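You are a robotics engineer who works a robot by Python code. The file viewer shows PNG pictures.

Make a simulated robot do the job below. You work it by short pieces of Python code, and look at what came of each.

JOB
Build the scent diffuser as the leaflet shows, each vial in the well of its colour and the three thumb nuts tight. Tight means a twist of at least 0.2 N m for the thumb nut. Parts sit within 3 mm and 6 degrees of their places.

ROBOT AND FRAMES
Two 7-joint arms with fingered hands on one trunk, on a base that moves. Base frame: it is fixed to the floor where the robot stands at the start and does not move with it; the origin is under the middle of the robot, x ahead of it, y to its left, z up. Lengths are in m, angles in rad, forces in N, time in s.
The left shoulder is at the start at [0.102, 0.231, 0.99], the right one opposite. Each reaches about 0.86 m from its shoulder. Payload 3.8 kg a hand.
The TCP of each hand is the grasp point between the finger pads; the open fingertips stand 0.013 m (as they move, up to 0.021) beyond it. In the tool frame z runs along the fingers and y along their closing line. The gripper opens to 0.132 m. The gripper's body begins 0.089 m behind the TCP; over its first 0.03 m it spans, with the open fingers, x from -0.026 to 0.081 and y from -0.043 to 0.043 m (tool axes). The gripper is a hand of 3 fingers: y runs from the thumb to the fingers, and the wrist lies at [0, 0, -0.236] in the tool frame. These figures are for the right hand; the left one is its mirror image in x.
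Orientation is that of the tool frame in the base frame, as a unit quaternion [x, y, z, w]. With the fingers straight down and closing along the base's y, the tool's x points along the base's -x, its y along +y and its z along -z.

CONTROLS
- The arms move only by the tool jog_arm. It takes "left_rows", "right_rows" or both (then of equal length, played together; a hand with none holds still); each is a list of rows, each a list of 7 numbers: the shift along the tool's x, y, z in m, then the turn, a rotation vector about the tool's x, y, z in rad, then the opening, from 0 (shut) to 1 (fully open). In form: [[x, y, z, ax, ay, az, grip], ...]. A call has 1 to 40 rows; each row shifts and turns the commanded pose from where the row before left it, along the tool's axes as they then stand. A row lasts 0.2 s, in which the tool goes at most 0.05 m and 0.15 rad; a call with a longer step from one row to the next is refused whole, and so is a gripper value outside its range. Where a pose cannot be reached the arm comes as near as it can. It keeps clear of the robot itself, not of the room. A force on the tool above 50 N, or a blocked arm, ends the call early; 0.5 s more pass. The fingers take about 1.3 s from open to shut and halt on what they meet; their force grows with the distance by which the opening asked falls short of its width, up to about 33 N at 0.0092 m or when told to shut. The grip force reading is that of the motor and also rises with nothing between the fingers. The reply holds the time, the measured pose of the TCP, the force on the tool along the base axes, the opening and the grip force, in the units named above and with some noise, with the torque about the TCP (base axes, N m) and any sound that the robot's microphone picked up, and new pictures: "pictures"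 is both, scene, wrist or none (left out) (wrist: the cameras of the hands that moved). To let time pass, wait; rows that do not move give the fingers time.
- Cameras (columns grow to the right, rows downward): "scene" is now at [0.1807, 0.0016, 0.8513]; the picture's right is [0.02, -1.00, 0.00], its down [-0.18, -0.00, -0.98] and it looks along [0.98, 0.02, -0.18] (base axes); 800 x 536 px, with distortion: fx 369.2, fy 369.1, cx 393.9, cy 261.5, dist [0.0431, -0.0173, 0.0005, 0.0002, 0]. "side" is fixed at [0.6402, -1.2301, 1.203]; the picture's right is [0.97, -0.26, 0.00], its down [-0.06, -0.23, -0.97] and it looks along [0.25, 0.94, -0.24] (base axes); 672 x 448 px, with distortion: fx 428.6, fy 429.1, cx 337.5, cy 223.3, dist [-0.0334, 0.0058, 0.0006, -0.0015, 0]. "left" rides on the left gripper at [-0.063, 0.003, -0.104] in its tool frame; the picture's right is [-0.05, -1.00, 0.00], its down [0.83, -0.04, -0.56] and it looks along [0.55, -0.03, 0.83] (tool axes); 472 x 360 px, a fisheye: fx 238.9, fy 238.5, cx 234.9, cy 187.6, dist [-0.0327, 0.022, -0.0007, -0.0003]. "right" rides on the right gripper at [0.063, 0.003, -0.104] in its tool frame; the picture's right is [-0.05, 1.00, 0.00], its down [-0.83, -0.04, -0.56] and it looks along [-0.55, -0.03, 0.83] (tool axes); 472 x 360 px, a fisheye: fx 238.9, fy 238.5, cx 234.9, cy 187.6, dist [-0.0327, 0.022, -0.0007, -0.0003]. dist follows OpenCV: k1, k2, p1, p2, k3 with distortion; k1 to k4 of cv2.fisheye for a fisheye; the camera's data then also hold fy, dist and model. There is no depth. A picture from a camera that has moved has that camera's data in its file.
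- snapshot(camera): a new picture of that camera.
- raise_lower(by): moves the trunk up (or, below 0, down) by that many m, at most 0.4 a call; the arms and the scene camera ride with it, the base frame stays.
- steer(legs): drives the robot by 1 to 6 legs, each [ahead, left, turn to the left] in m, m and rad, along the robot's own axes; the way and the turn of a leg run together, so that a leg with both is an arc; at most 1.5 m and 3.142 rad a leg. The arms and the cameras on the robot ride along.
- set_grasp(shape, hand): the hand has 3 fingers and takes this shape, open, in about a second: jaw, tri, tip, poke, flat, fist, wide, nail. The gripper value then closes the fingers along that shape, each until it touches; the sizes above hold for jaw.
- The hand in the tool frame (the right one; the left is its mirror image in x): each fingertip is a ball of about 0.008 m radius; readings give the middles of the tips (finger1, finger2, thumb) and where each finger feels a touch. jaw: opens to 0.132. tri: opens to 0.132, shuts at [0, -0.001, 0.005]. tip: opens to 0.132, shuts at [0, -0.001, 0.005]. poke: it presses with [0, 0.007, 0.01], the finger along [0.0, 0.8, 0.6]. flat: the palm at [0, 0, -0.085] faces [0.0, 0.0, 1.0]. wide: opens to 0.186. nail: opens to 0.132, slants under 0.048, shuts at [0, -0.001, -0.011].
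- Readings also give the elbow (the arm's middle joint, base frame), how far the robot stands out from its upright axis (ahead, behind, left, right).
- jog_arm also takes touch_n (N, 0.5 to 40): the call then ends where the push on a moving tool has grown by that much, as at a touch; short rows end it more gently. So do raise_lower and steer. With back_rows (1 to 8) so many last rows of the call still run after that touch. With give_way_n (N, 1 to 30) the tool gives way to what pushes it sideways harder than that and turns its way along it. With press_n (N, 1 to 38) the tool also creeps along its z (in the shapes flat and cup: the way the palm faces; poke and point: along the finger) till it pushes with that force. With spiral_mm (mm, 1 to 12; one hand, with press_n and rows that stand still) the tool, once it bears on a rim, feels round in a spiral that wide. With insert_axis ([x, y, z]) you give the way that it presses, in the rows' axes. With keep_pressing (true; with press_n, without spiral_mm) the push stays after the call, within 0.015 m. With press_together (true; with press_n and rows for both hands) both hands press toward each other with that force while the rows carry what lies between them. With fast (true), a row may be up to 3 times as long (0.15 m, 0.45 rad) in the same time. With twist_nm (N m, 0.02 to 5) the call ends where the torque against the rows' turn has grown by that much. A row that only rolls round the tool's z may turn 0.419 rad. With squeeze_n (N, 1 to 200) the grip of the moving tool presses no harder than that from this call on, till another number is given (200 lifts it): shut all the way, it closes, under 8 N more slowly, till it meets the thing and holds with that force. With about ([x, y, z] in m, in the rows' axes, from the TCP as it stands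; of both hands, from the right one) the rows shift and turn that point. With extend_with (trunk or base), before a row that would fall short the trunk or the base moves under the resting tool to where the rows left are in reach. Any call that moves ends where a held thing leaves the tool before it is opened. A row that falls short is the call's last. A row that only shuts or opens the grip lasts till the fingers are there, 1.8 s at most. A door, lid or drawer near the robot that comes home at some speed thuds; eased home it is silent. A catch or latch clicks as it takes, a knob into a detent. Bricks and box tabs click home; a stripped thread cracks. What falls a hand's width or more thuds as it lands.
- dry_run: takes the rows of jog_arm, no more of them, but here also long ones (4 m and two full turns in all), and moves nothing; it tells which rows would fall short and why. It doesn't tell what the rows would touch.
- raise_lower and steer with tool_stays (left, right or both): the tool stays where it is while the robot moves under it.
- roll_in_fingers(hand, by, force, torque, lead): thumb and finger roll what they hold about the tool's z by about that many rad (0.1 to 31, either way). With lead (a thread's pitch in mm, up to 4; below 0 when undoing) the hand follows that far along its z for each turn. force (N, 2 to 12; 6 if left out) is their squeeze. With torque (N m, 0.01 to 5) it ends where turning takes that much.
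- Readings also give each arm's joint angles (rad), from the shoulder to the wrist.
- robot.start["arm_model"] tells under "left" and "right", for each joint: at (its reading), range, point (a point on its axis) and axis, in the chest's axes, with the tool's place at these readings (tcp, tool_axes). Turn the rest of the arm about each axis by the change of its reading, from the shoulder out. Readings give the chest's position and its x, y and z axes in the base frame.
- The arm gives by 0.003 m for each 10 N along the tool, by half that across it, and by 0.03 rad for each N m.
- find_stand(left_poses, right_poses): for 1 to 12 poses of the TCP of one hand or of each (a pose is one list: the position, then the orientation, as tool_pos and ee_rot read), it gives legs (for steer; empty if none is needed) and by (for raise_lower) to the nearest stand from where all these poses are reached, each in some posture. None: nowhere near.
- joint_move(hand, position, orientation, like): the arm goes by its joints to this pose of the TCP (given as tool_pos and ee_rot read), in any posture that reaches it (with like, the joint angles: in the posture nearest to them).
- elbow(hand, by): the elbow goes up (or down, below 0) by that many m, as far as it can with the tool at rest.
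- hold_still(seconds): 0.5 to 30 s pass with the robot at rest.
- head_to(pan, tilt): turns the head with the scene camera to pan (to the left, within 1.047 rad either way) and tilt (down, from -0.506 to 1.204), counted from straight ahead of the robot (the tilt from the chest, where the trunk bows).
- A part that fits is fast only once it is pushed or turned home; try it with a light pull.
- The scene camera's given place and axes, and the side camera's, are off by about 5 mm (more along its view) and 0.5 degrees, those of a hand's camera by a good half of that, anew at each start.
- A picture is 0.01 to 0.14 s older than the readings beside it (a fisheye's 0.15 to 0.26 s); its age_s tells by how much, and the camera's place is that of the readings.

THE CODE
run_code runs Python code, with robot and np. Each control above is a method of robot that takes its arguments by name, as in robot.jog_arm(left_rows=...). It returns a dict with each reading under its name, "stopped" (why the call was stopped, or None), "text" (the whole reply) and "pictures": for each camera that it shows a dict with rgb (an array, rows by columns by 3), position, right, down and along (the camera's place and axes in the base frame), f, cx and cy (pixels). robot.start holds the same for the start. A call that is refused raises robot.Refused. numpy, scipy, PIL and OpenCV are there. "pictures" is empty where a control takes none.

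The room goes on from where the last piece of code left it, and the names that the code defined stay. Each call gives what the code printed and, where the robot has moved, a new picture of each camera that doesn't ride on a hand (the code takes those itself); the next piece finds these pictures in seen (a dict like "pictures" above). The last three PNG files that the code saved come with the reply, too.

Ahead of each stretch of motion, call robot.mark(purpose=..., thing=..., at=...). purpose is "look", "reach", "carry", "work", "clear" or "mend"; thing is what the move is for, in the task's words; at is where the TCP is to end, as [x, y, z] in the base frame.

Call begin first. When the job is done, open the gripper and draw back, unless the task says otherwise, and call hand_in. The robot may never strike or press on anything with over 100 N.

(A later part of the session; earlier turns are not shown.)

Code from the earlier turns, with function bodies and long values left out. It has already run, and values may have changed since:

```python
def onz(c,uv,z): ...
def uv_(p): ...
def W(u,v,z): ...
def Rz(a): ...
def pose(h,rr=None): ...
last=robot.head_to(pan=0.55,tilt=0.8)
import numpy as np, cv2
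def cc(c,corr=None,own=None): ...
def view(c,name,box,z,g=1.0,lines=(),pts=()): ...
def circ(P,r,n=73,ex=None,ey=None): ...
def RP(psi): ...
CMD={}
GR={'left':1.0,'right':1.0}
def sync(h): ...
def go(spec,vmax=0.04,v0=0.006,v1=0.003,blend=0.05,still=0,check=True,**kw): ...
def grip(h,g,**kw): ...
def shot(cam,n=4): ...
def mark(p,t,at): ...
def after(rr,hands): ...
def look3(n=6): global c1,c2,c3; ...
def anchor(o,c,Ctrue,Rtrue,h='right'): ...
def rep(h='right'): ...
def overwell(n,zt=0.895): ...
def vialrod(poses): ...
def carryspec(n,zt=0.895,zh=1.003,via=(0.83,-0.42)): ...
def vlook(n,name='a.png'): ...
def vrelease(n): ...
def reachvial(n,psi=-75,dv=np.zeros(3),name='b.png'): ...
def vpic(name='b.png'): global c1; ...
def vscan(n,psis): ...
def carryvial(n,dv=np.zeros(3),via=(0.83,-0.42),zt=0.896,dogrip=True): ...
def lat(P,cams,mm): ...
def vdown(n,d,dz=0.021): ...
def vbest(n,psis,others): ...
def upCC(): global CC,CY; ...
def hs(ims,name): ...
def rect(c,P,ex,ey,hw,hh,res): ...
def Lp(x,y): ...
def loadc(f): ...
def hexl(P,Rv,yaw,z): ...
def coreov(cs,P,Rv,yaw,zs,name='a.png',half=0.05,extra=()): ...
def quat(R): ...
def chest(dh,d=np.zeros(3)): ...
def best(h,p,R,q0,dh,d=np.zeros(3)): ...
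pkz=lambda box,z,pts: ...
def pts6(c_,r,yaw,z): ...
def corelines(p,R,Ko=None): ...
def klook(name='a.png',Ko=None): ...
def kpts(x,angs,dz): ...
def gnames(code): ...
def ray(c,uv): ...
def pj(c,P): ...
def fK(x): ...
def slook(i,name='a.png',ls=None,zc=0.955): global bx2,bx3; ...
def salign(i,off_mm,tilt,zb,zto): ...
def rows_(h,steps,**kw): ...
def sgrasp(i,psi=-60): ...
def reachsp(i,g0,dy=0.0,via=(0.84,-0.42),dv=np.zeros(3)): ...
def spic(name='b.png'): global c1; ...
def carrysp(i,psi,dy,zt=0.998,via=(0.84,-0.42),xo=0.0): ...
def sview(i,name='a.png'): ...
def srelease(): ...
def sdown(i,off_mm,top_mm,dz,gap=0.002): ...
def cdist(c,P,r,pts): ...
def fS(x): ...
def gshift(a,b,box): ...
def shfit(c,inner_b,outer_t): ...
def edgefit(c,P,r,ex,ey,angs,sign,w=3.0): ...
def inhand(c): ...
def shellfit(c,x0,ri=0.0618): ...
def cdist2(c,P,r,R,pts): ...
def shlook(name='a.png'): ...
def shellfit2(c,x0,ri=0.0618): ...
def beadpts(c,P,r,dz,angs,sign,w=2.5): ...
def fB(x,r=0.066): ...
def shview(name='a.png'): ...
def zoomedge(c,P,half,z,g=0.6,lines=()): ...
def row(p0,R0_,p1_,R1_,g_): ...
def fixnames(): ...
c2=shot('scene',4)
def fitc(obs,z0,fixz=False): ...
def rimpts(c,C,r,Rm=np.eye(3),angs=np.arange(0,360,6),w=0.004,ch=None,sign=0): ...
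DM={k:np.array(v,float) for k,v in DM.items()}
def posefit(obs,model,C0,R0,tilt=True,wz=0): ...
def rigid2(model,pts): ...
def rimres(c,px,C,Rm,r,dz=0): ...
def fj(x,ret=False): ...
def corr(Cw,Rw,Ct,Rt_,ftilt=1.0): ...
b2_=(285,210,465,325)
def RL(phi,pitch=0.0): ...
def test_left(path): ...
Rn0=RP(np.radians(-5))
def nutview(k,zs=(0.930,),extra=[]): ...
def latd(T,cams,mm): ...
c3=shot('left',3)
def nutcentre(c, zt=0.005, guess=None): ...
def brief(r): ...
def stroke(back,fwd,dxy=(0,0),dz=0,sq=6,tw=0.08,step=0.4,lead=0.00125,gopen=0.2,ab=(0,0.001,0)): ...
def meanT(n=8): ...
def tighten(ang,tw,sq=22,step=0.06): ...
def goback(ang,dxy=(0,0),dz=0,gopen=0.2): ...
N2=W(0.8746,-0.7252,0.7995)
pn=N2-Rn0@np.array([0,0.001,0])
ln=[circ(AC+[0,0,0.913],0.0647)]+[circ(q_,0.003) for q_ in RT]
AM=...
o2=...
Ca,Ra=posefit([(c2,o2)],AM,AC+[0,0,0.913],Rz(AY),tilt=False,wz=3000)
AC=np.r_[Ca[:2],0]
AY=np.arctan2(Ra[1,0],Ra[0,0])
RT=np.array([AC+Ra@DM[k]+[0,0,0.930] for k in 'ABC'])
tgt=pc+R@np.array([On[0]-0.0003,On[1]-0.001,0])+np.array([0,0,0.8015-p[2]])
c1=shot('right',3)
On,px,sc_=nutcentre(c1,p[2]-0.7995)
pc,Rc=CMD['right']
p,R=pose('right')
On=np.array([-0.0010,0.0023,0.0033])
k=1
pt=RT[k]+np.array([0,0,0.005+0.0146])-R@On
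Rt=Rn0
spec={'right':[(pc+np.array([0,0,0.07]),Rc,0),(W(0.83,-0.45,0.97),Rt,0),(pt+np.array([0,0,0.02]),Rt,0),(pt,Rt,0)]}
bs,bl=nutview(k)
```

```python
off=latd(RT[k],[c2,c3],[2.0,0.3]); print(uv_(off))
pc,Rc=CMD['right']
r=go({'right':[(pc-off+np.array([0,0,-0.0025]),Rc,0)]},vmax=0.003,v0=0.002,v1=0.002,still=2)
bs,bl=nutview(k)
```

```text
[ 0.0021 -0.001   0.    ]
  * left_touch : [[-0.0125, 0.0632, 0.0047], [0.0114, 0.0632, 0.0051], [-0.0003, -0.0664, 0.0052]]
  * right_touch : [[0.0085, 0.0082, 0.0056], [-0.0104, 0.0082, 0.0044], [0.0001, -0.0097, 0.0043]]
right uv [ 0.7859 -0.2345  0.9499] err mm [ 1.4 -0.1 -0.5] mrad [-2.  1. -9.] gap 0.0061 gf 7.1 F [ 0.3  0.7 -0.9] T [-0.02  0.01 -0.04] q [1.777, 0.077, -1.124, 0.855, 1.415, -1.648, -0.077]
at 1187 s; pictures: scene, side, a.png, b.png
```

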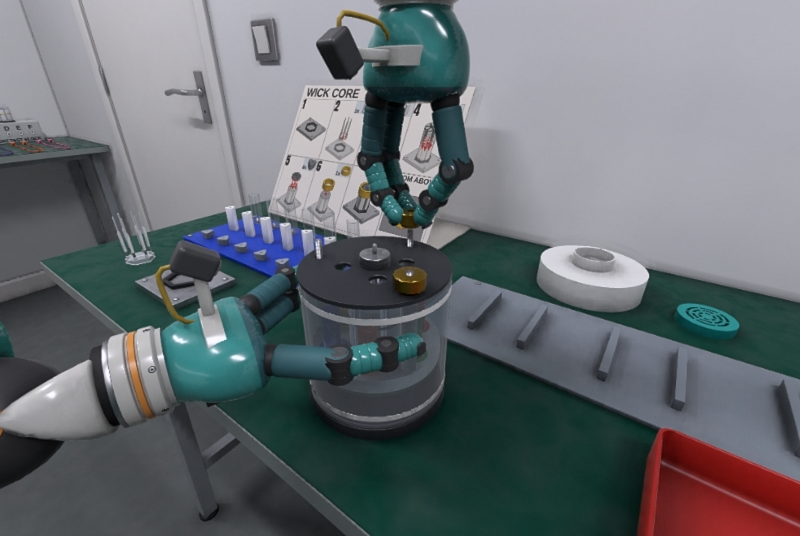

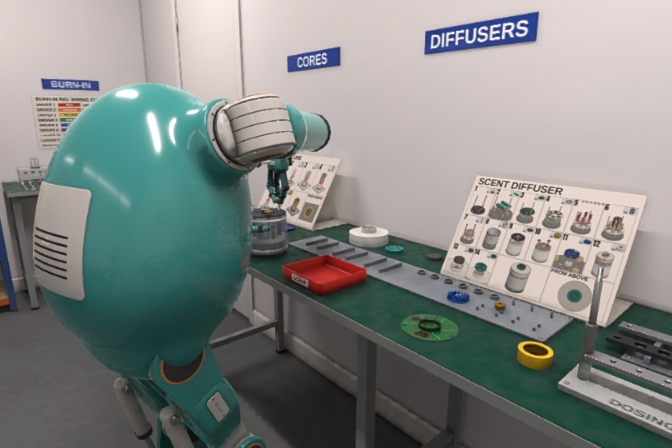

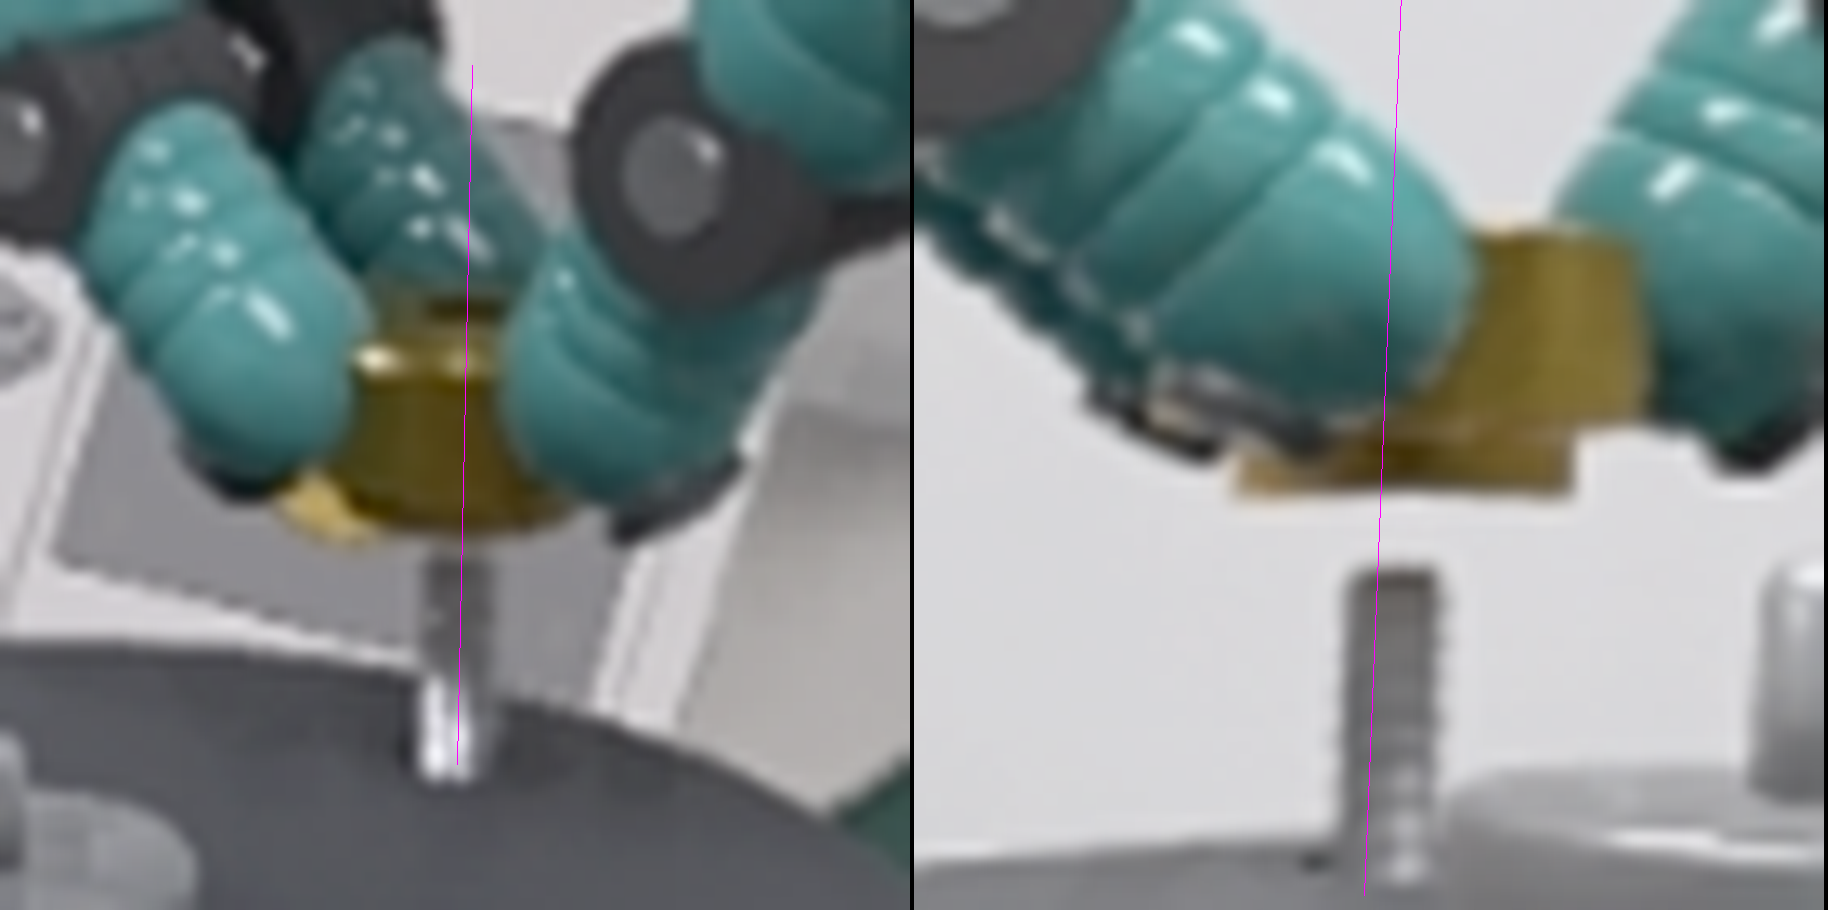

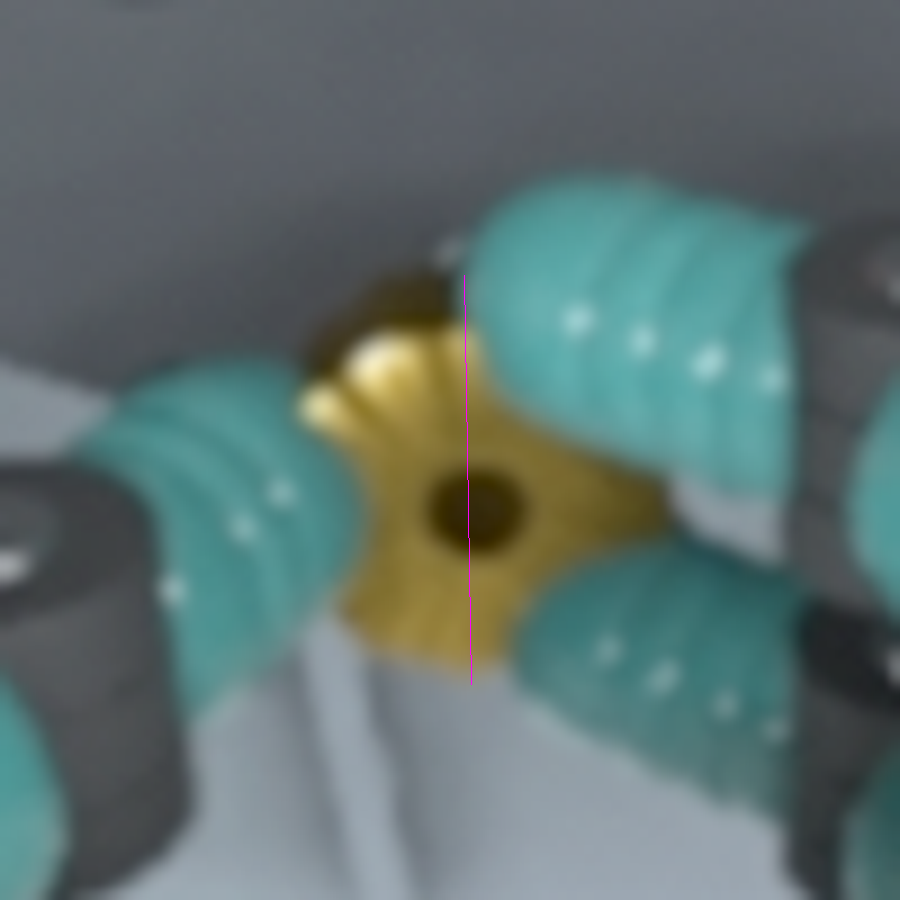

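```python
pc,Rc=CMD['right']; z0=pose('right')[0][2]
r=go({'right':[(pc+np.array([0,0,-0.020]),Rc,0)]},vmax=0.002,v0=0.002,v1=0.002,still=0,touch_n=2.5)
print('sank',z0-pose('right')[0][2])
bs,bl=nutview(k)
```

```text
STOPPED: stopped in row 10 (right hand): the force on the tool changed by as much as was asked; the commanded pose now lies on the row's line, as far along as the tool got
  * left_touch : [[-0.0118, 0.063, 0.0058], [0.0119, 0.0635, 0.0072], [0.0001, -0.0646, 0.0048]]
  * right_touch : [[0.0085, 0.0089, 0.0083], [-0.009, 0.0086, 0.0068], [-0.0002, -0.01, 0.004]]
  * stopped in row 10 (right hand) : the force on the tool changed by as much as was asked; the commanded pose now lies on the row's line, as far along as the tool got
right uv [ 0.7866 -0.2337  0.9353] err mm [2.1 0.7 4.9] mrad [-1.  2. -9.] gap 0.0062 gf 6.9 F [ 1.2  1.2 -0.1] T [-0.02  0.05  0.01] q [1.754, 0.065, -1.134, 0.846, 1.4, -1.627, -0.082]
sank 0.014599999999999946
at 1189 s; pictures: scene, side, a.png, b.png
```

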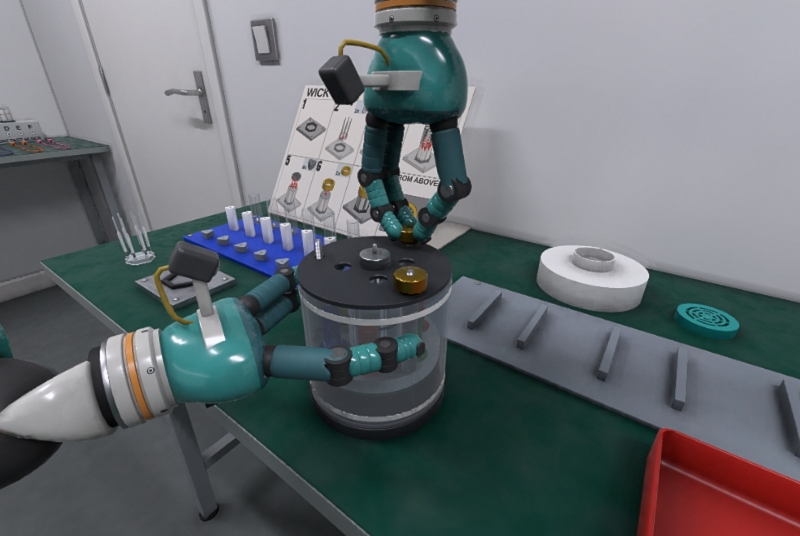

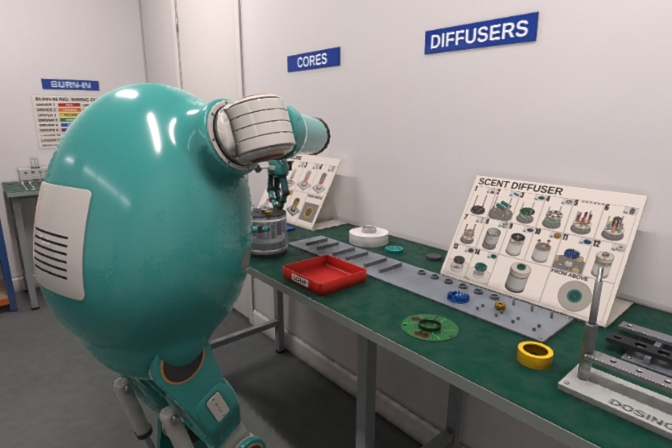

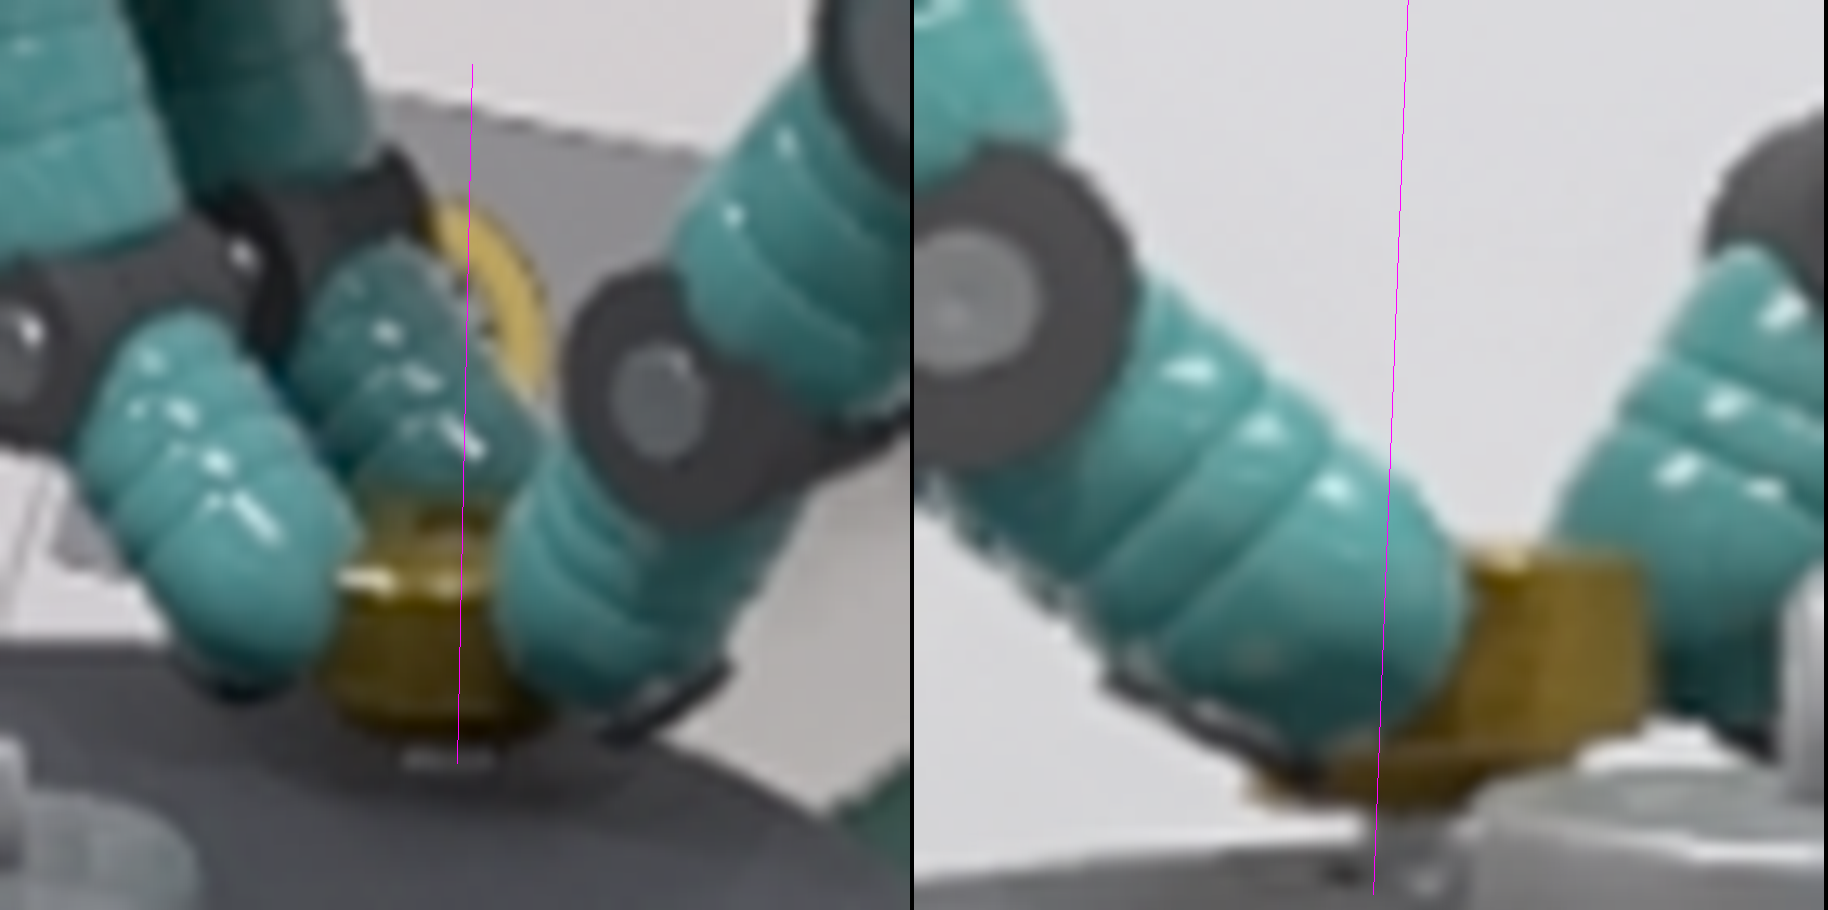

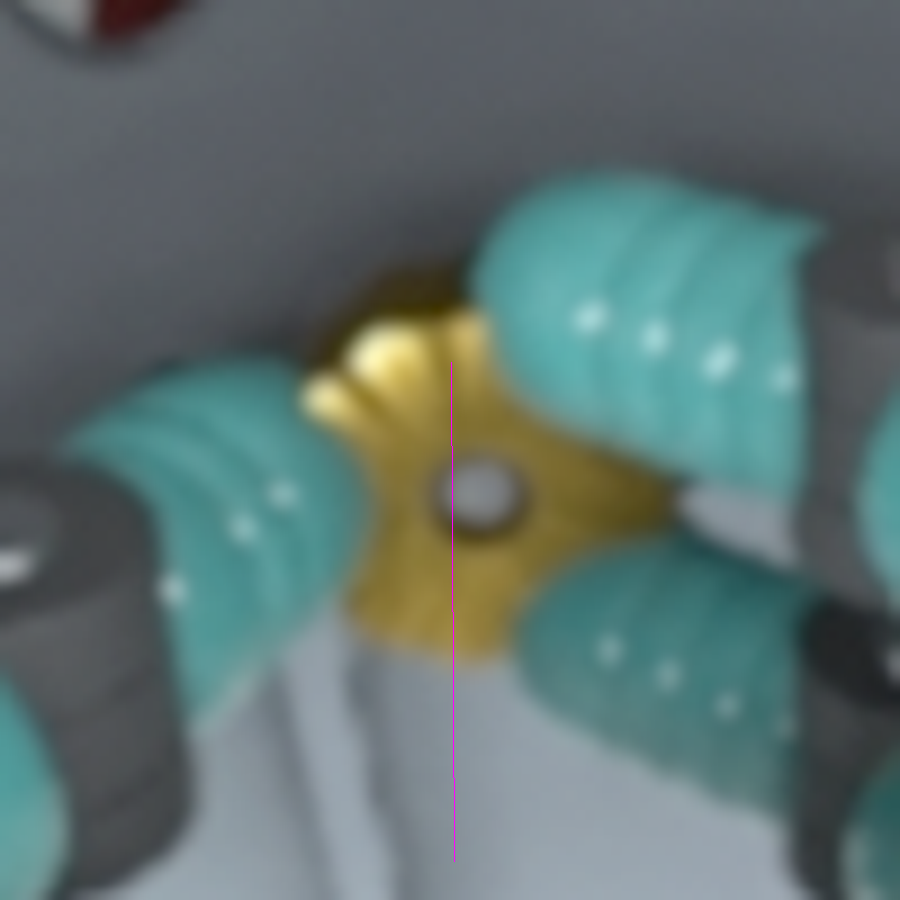

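```python
mark('work','thumb nut',RT[k]+np.array([0,0,0.001]))
def first(fwd,ab=(0,0.002,0)):
    n=int(np.ceil(fwd/0.3))
    rows=[[0,0,0.00125*fwd/n/(2*np.pi),0,0,fwd/n,0]]*n
    r=robot.jog_arm(right_rows=rows,squeeze_n=6,twist_nm=0.08,about=list(ab))
    brief(r); after(r,[]); sync('right'); return r
def centre_now(turned):
    global c1
    c1=shot('right',2); p,R=pose('right')
    ztop=0.9322-0.00125*min(turned,25.2)/(2*np.pi)
    On,px,s_=nutcentre(c1,p[2]-ztop)
    print('  nut in tool',On.round(4),px,round(s_,1),'turned',round(turned,1))
    return On
turned=0
q0=last['right_joint angles'][6]
r=first(2.8-q0); turned+=last['right_joint angles'][6]-q0
On=centre_now(turned)
ims=[view(c1,None,(196,135,281,220),7,0.7)]
def fullstroke(On,fwd=5.6):
    global turned
    q7=last['right_joint angles'][6]
    dxy=np.clip([On[0],On[1]-0.0015],-0.002,0.002); dz=float(np.clip(On[2]-0.003,-0.001,0.001))
    r=stroke(q7+2.8,fwd,dxy=dxy,dz=dz,ab=(0,0.0015,0))
    turned+=last['right_joint angles'][6]+2.8
    return r
if not r['stopped']:
    r=fullstroke(On); On=centre_now(turned)
    ims.append(view(c1,None,(196,135,281,220),7,0.7))
hs(ims,'c.png')
bs,bl=nutview(k)
print(last['right_joint angles'])
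```

```text
stopped: None | T [0.01, -0.01, 0.02] F [3.1, 1.0, 2.5] z 0.9346 q7 2.768 gap 0.0075 gf 5.8 | left F [-3.2, -0.6, 0.7] T [-0.01, -0.02, -0.11] []
  * left_touch : [[-0.0117, 0.0635, 0.0056], [0.0128, 0.0632, 0.0058], [-0.0008, -0.0651, 0.0053]]
  * right_touch : [[0.0095, 0.0104, 0.0077], [-0.0078, 0.0096, 0.0088], [-0.0005, -0.0094, 0.004]]
  nut in tool [-0.0001  0.0027  0.003 ] [240. 173.] 88.0 turned 2.8
stopped: None | T [-0.02, -0.01, 0.05] F [1.0, 0.7, -0.3] z 0.9335 q7 2.803 gap 0.0142 gf 6.4 | left F [-1.2, 0.3, 0.7] T [0.05, -0.04, -0.07] []
  * left_touch : [[-0.0116, 0.0613, 0.006], [0.0119, 0.0617, 0.0059], [0.0001, -0.0666, 0.0048]]
  * right_touch : [[0.0073, 0.0125, 0.0051], [-0.0074, 0.0101, 0.0061], [-0.0003, -0.0098, 0.0032]]
  nut in tool [-0.      0.0029  0.003 ] [239. 173.] 91.9 turned 8.5
[1.681, 0.014, -0.949, 0.838, 1.194, -1.714, 2.803]
at 1201 s; pictures: scene, side, c.png, a.png, b.png
```

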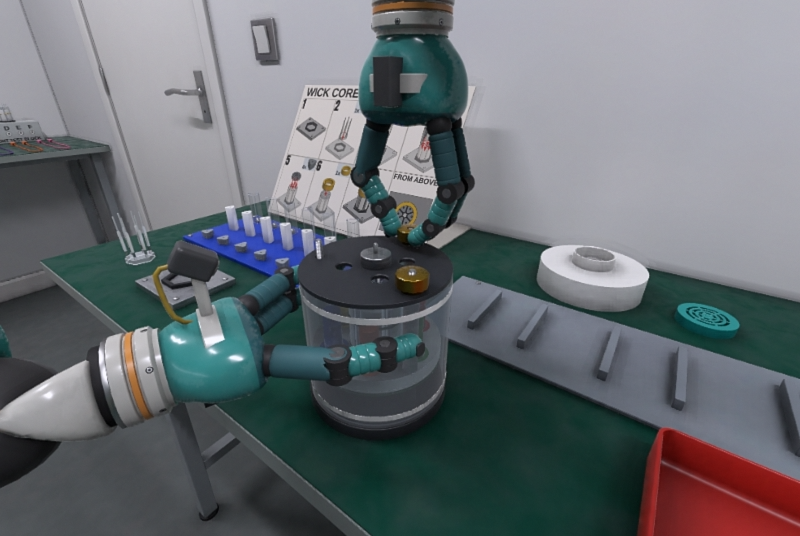

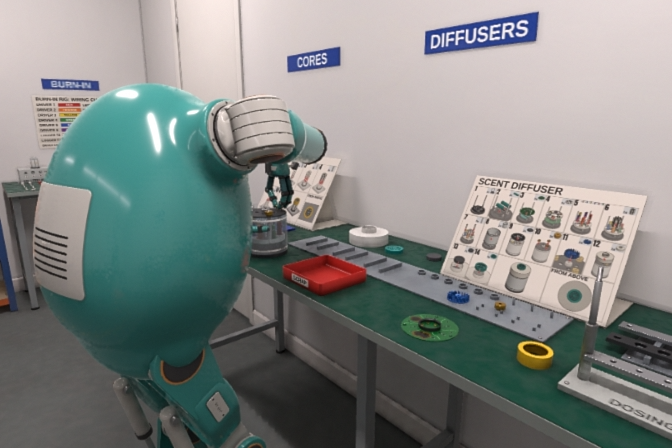

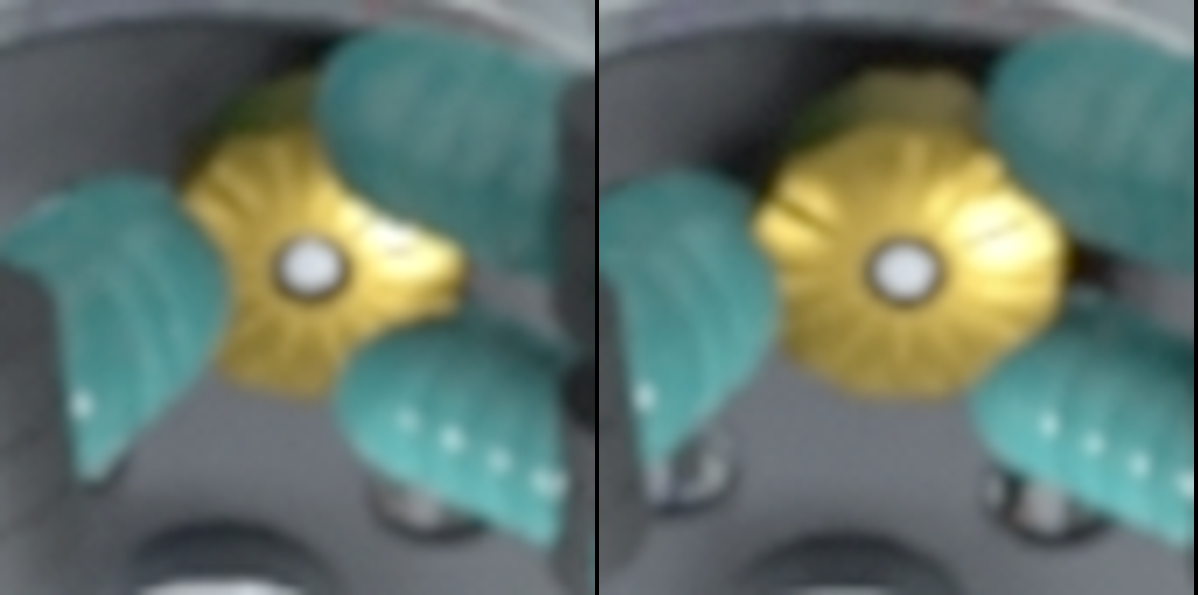

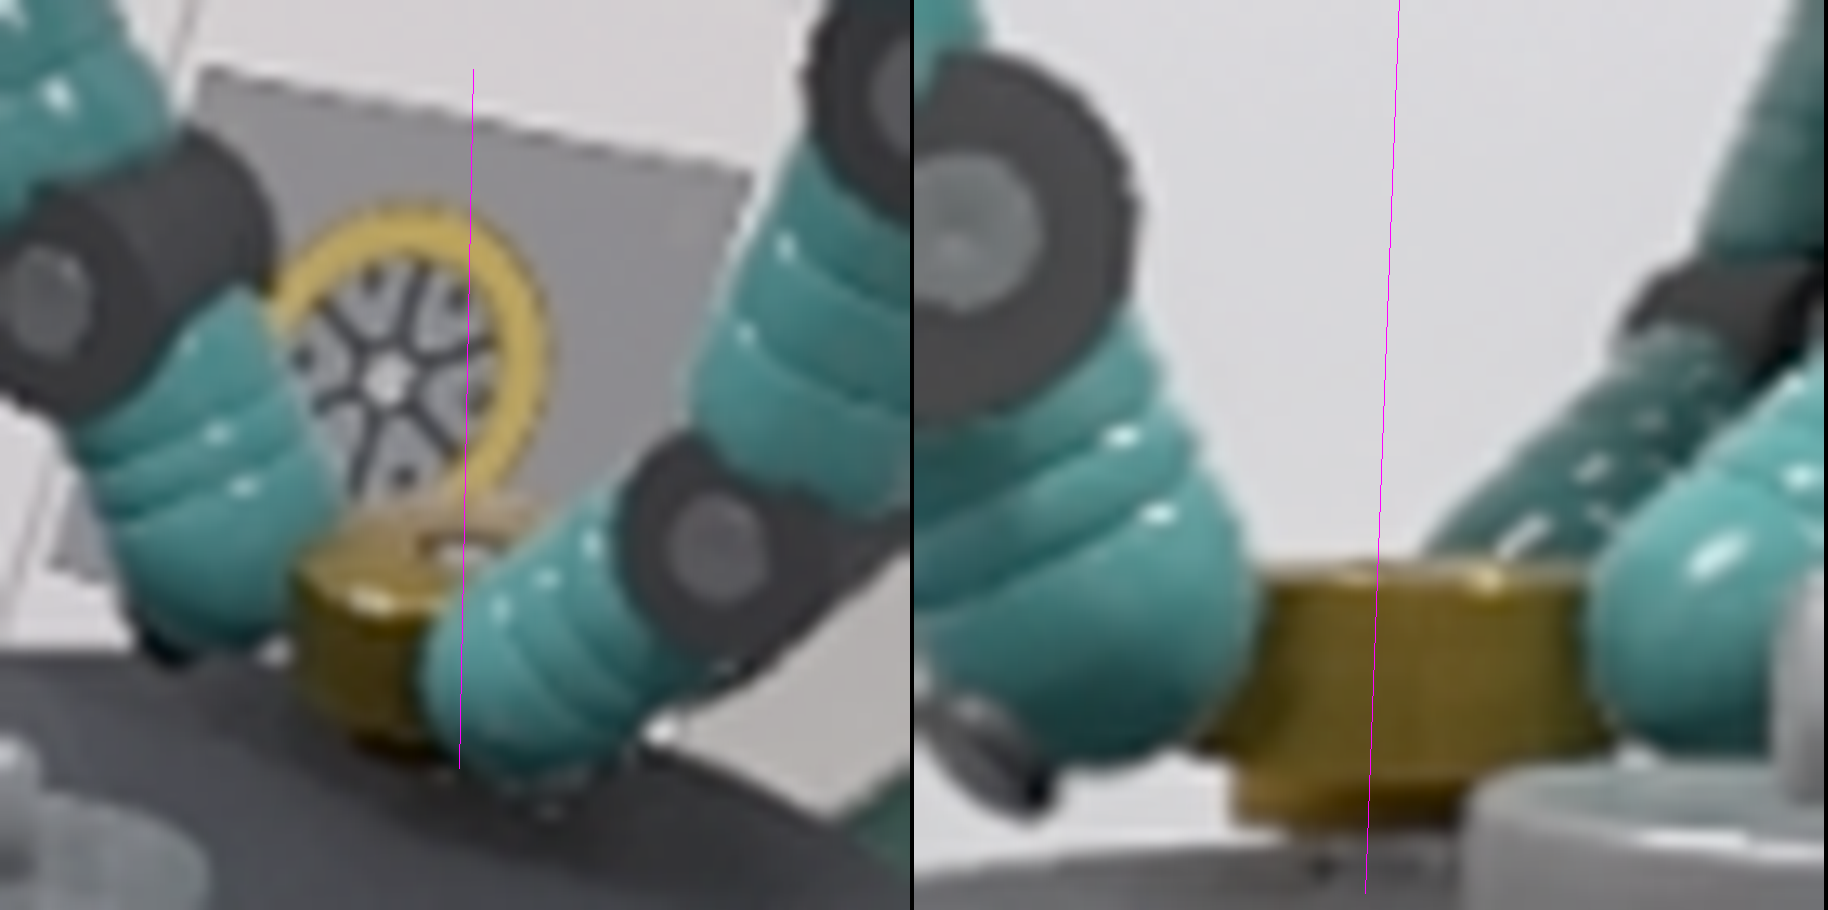

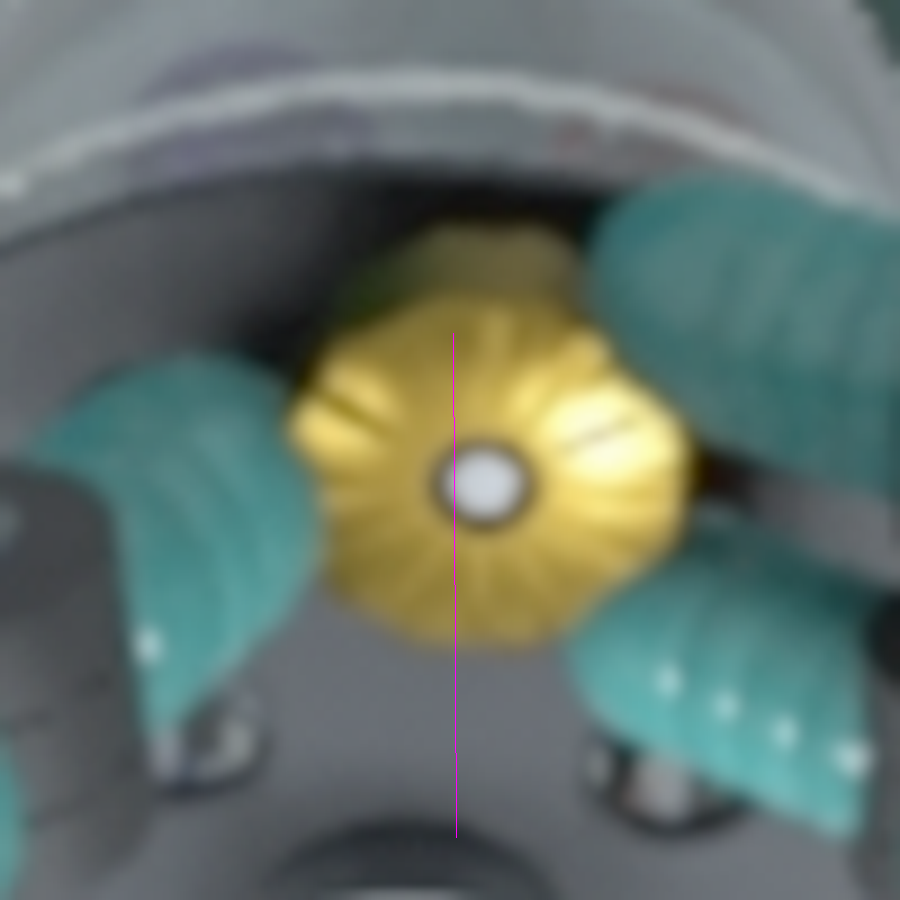

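```python
def fullstroke(On,fwd=5.6):
    global turned
    q7=last['right_joint angles'][6]
    dxy=np.clip([On[0],On[1]-0.0025],-0.002,0.002); dz=float(np.clip(On[2]-0.003,-0.001,0.001))
    r=stroke(q7+2.8,fwd,dxy=dxy,dz=dz,ab=(0,0.0025,0))
    turned+=last['right_joint angles'][6]+2.8
    return r
ims=[]
for i in range(3):
    r=fullstroke(On); On=centre_now(turned)
    ims.append(view(c1,None,(196,135,281,220),7,0.7))
    if r['stopped'] or np.hypot(On[0],On[1]-0.0025)>0.003: break
hs(ims,'c.png')
bs,bl=nutview(k)
print(last['right_joint angles'])
```

```text
stopped: None | T [0.04, -0.05, 0.01] F [3.0, 3.3, 0.5] z 0.9296 q7 2.808 gap 0.015 gf 5.5 | left F [-2.4, -2.0, 0.0] T [0.02, 0.01, -0.11] []
  * left_touch : [[-0.0113, 0.0621, 0.006], [0.0121, 0.0621, 0.0063], [0.0005, -0.0659, 0.0037]]
  * right_touch : [[0.0072, 0.0102, 0.0049], [-0.0076, 0.0104, 0.0043], [0.0006, -0.0106, 0.004]]
  nut in tool [0.0002 0.0034 0.0002] [239.5 175.5] 87.0 turned 14.1
stopped: None | T [0.01, 0.01, 0.01] F [2.7, 2.6, 0.0] z 0.931 q7 2.798 gap 0.0149 gf 6.3 | left F [-1.5, -1.1, -0.3] T [0.02, -0.01, -0.12] []
  * left_touch : [[-0.0117, 0.0619, 0.0068], [0.0122, 0.0621, 0.0063], [0.0006, -0.0657, 0.0039]]
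  * right_touch : [[0.007, 0.0106, 0.0059], [-0.0078, 0.0101, 0.0052], [-0.0002, -0.01, 0.0038]]
  nut in tool [-0.0021  0.0036  0.0027] [238. 175.] 76.7 turned 19.7
stopped: None | T [-0.31, 0.13, 0.09] F [9.8, -1.1, 21.6] z 0.9371 q7 2.794 gap 0.0145 gf 5.3 | left F [-4.3, -1.6, -0.4] T [0.0, -0.03, -0.07] []
  * left_touch : [[-0.0121, 0.0601, 0.0061], [0.0118, 0.0593, 0.0058], [0.0003, -0.0666, 0.0039]]
  nut in tool [-0.0046  0.0032  0.0099] [238. 175.] 63.9 turned 25.3
[1.677, 0.023, -0.939, 0.843, 1.187, -1.723, 2.794]
at 1226 s; pictures: scene, side, c.png, a.png, b.png
```

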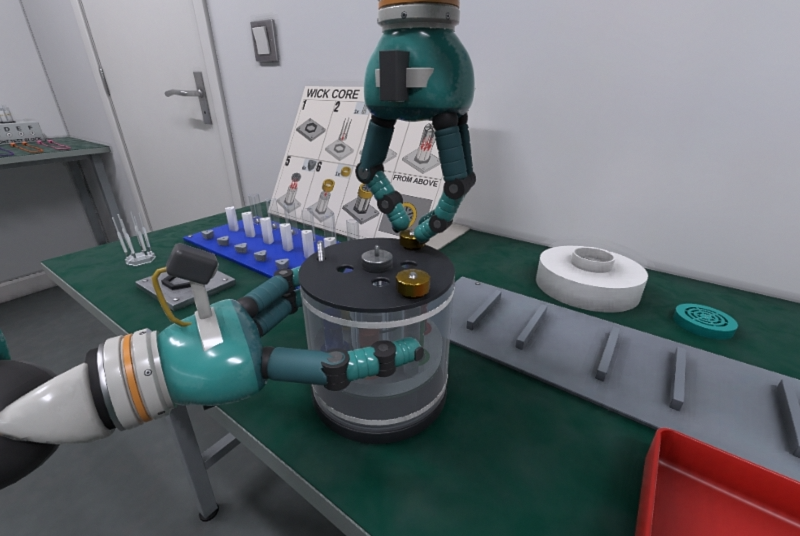

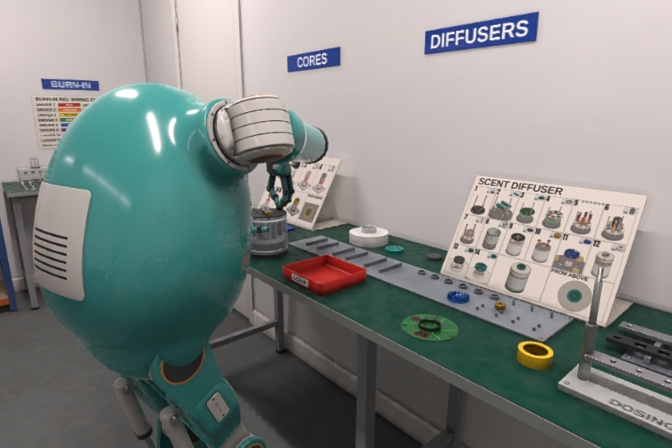

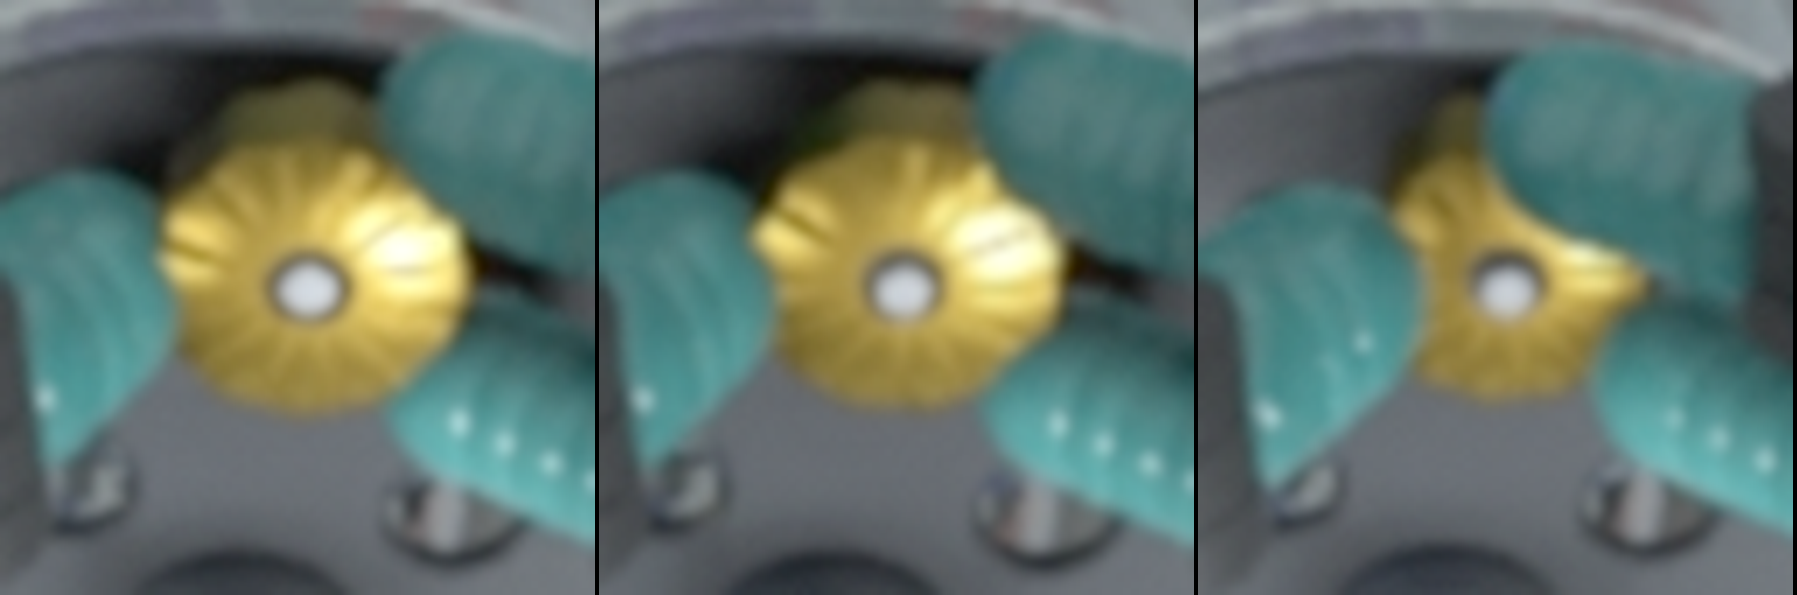

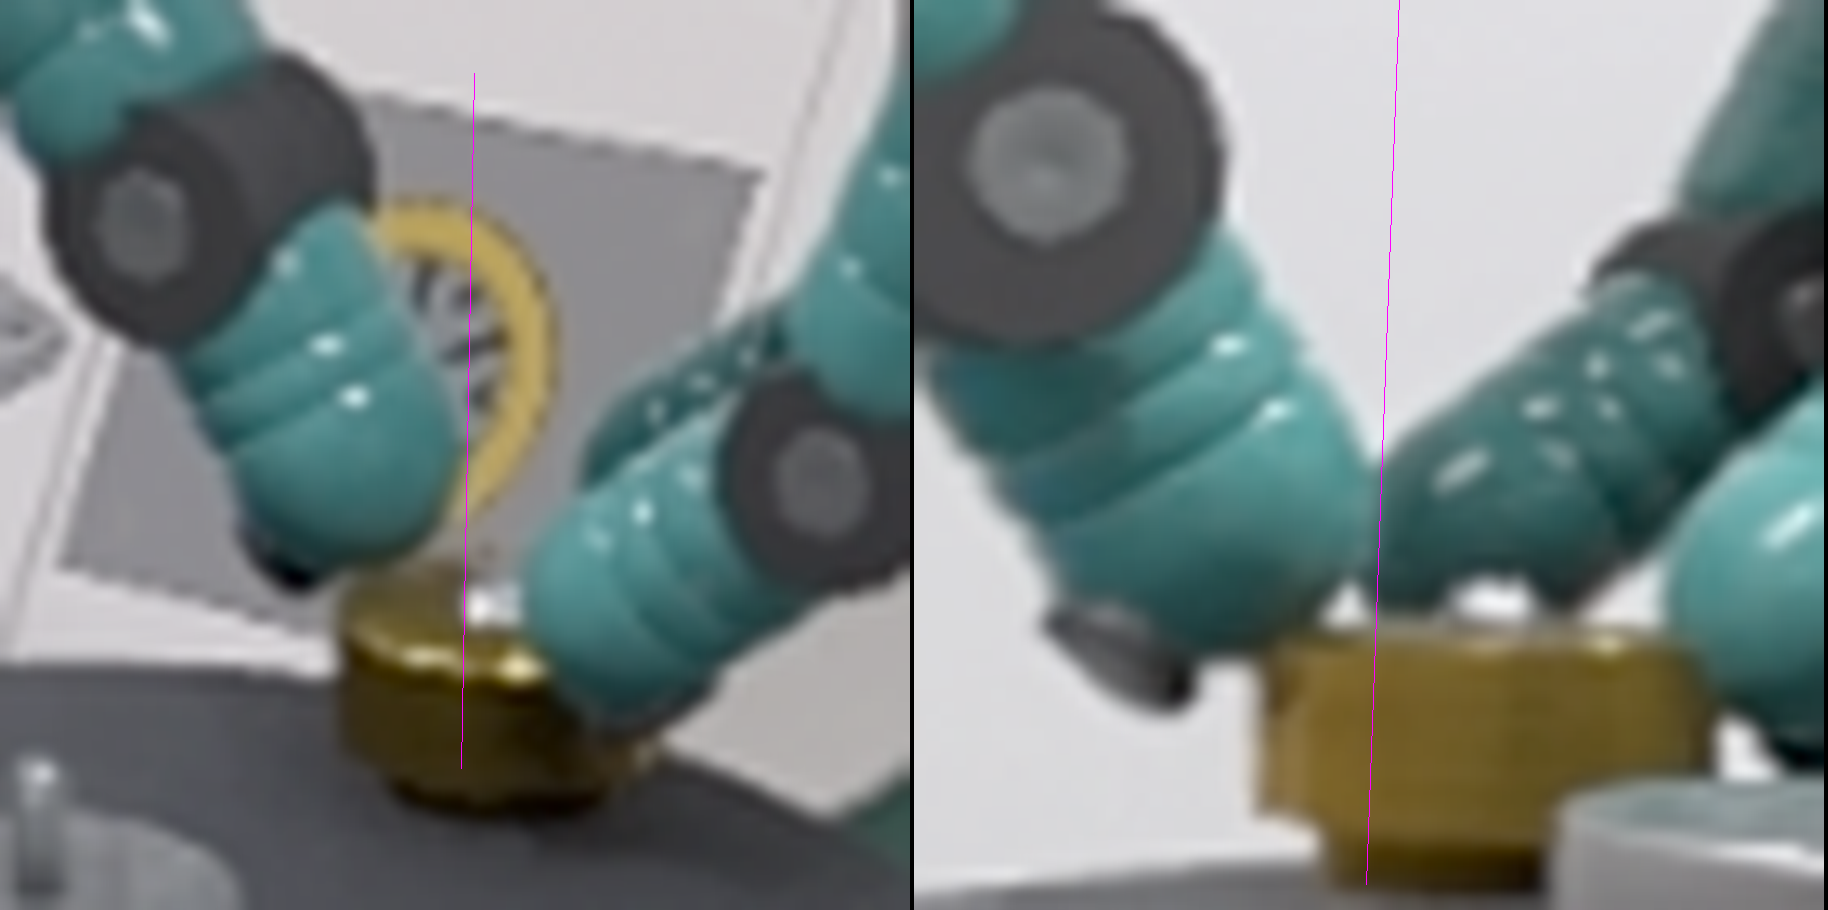

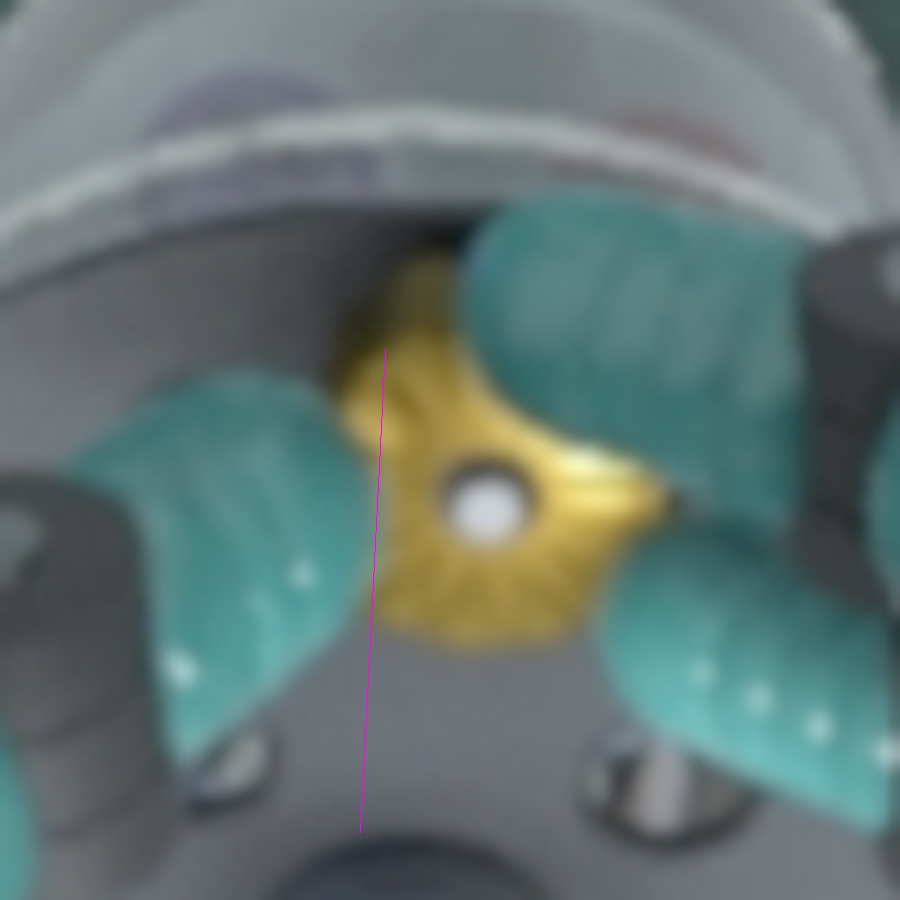

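```python
print(last['right_fingertips'],last.get('right_touch'))
p,R=pose('right')
mark('mend','thumb nut',p+np.array([0,0,0.004]))
d=R.T@np.array([0.001,0,0.004])
rows=[[d[0],d[1],d[2],0,0,0,0],[d[0],d[1],d[2],0,0,0,0.1],[0,0,-0.003,0,0,0,0.22],[0,0,0,0,0,0,0.22],[0,0,0,0,0,0,0.22]]
r=robot.jog_arm(right_rows=rows); GR['right']=0.22
brief(r); after(r,[]); sync('right')
print(last['right_fingertips'])
bs,bl=nutview(k)
ln=[circ(AC+[0,0,0.913],0.0647)]+[circ(q_,0.003) for q_ in RT]+[circ(AC+[0,0,0.7935],0.066)]
a=view(c2,'c.png',(280,200,470,450),6,0.7,lines=ln)
```

```text
[[0.0119, 0.0093, 0.0042], [-0.0118, 0.0148, 0.0052], [0.0005, -0.0127, 0.0019]] None
stopped: None | T [-0.01, -0.07, 0.02] F [-1.0, -1.0, 0.0] z 0.9409 q7 2.803 gap 0.0278 gf 0.0 | left F [-2.5, -3.6, 0.3] T [0.03, 0.0, -0.07] []
  * left_touch : [[-0.012, 0.0598, 0.0055], [0.0122, 0.0593, 0.0064], [0.0001, -0.0672, 0.0025]]
[[0.0123, 0.0238, 0.0053], [-0.012, 0.022, 0.0058], [0.0, -0.0236, 0.0044]]
at 1228 s; pictures: scene, side, a.png, b.png, c.png
```

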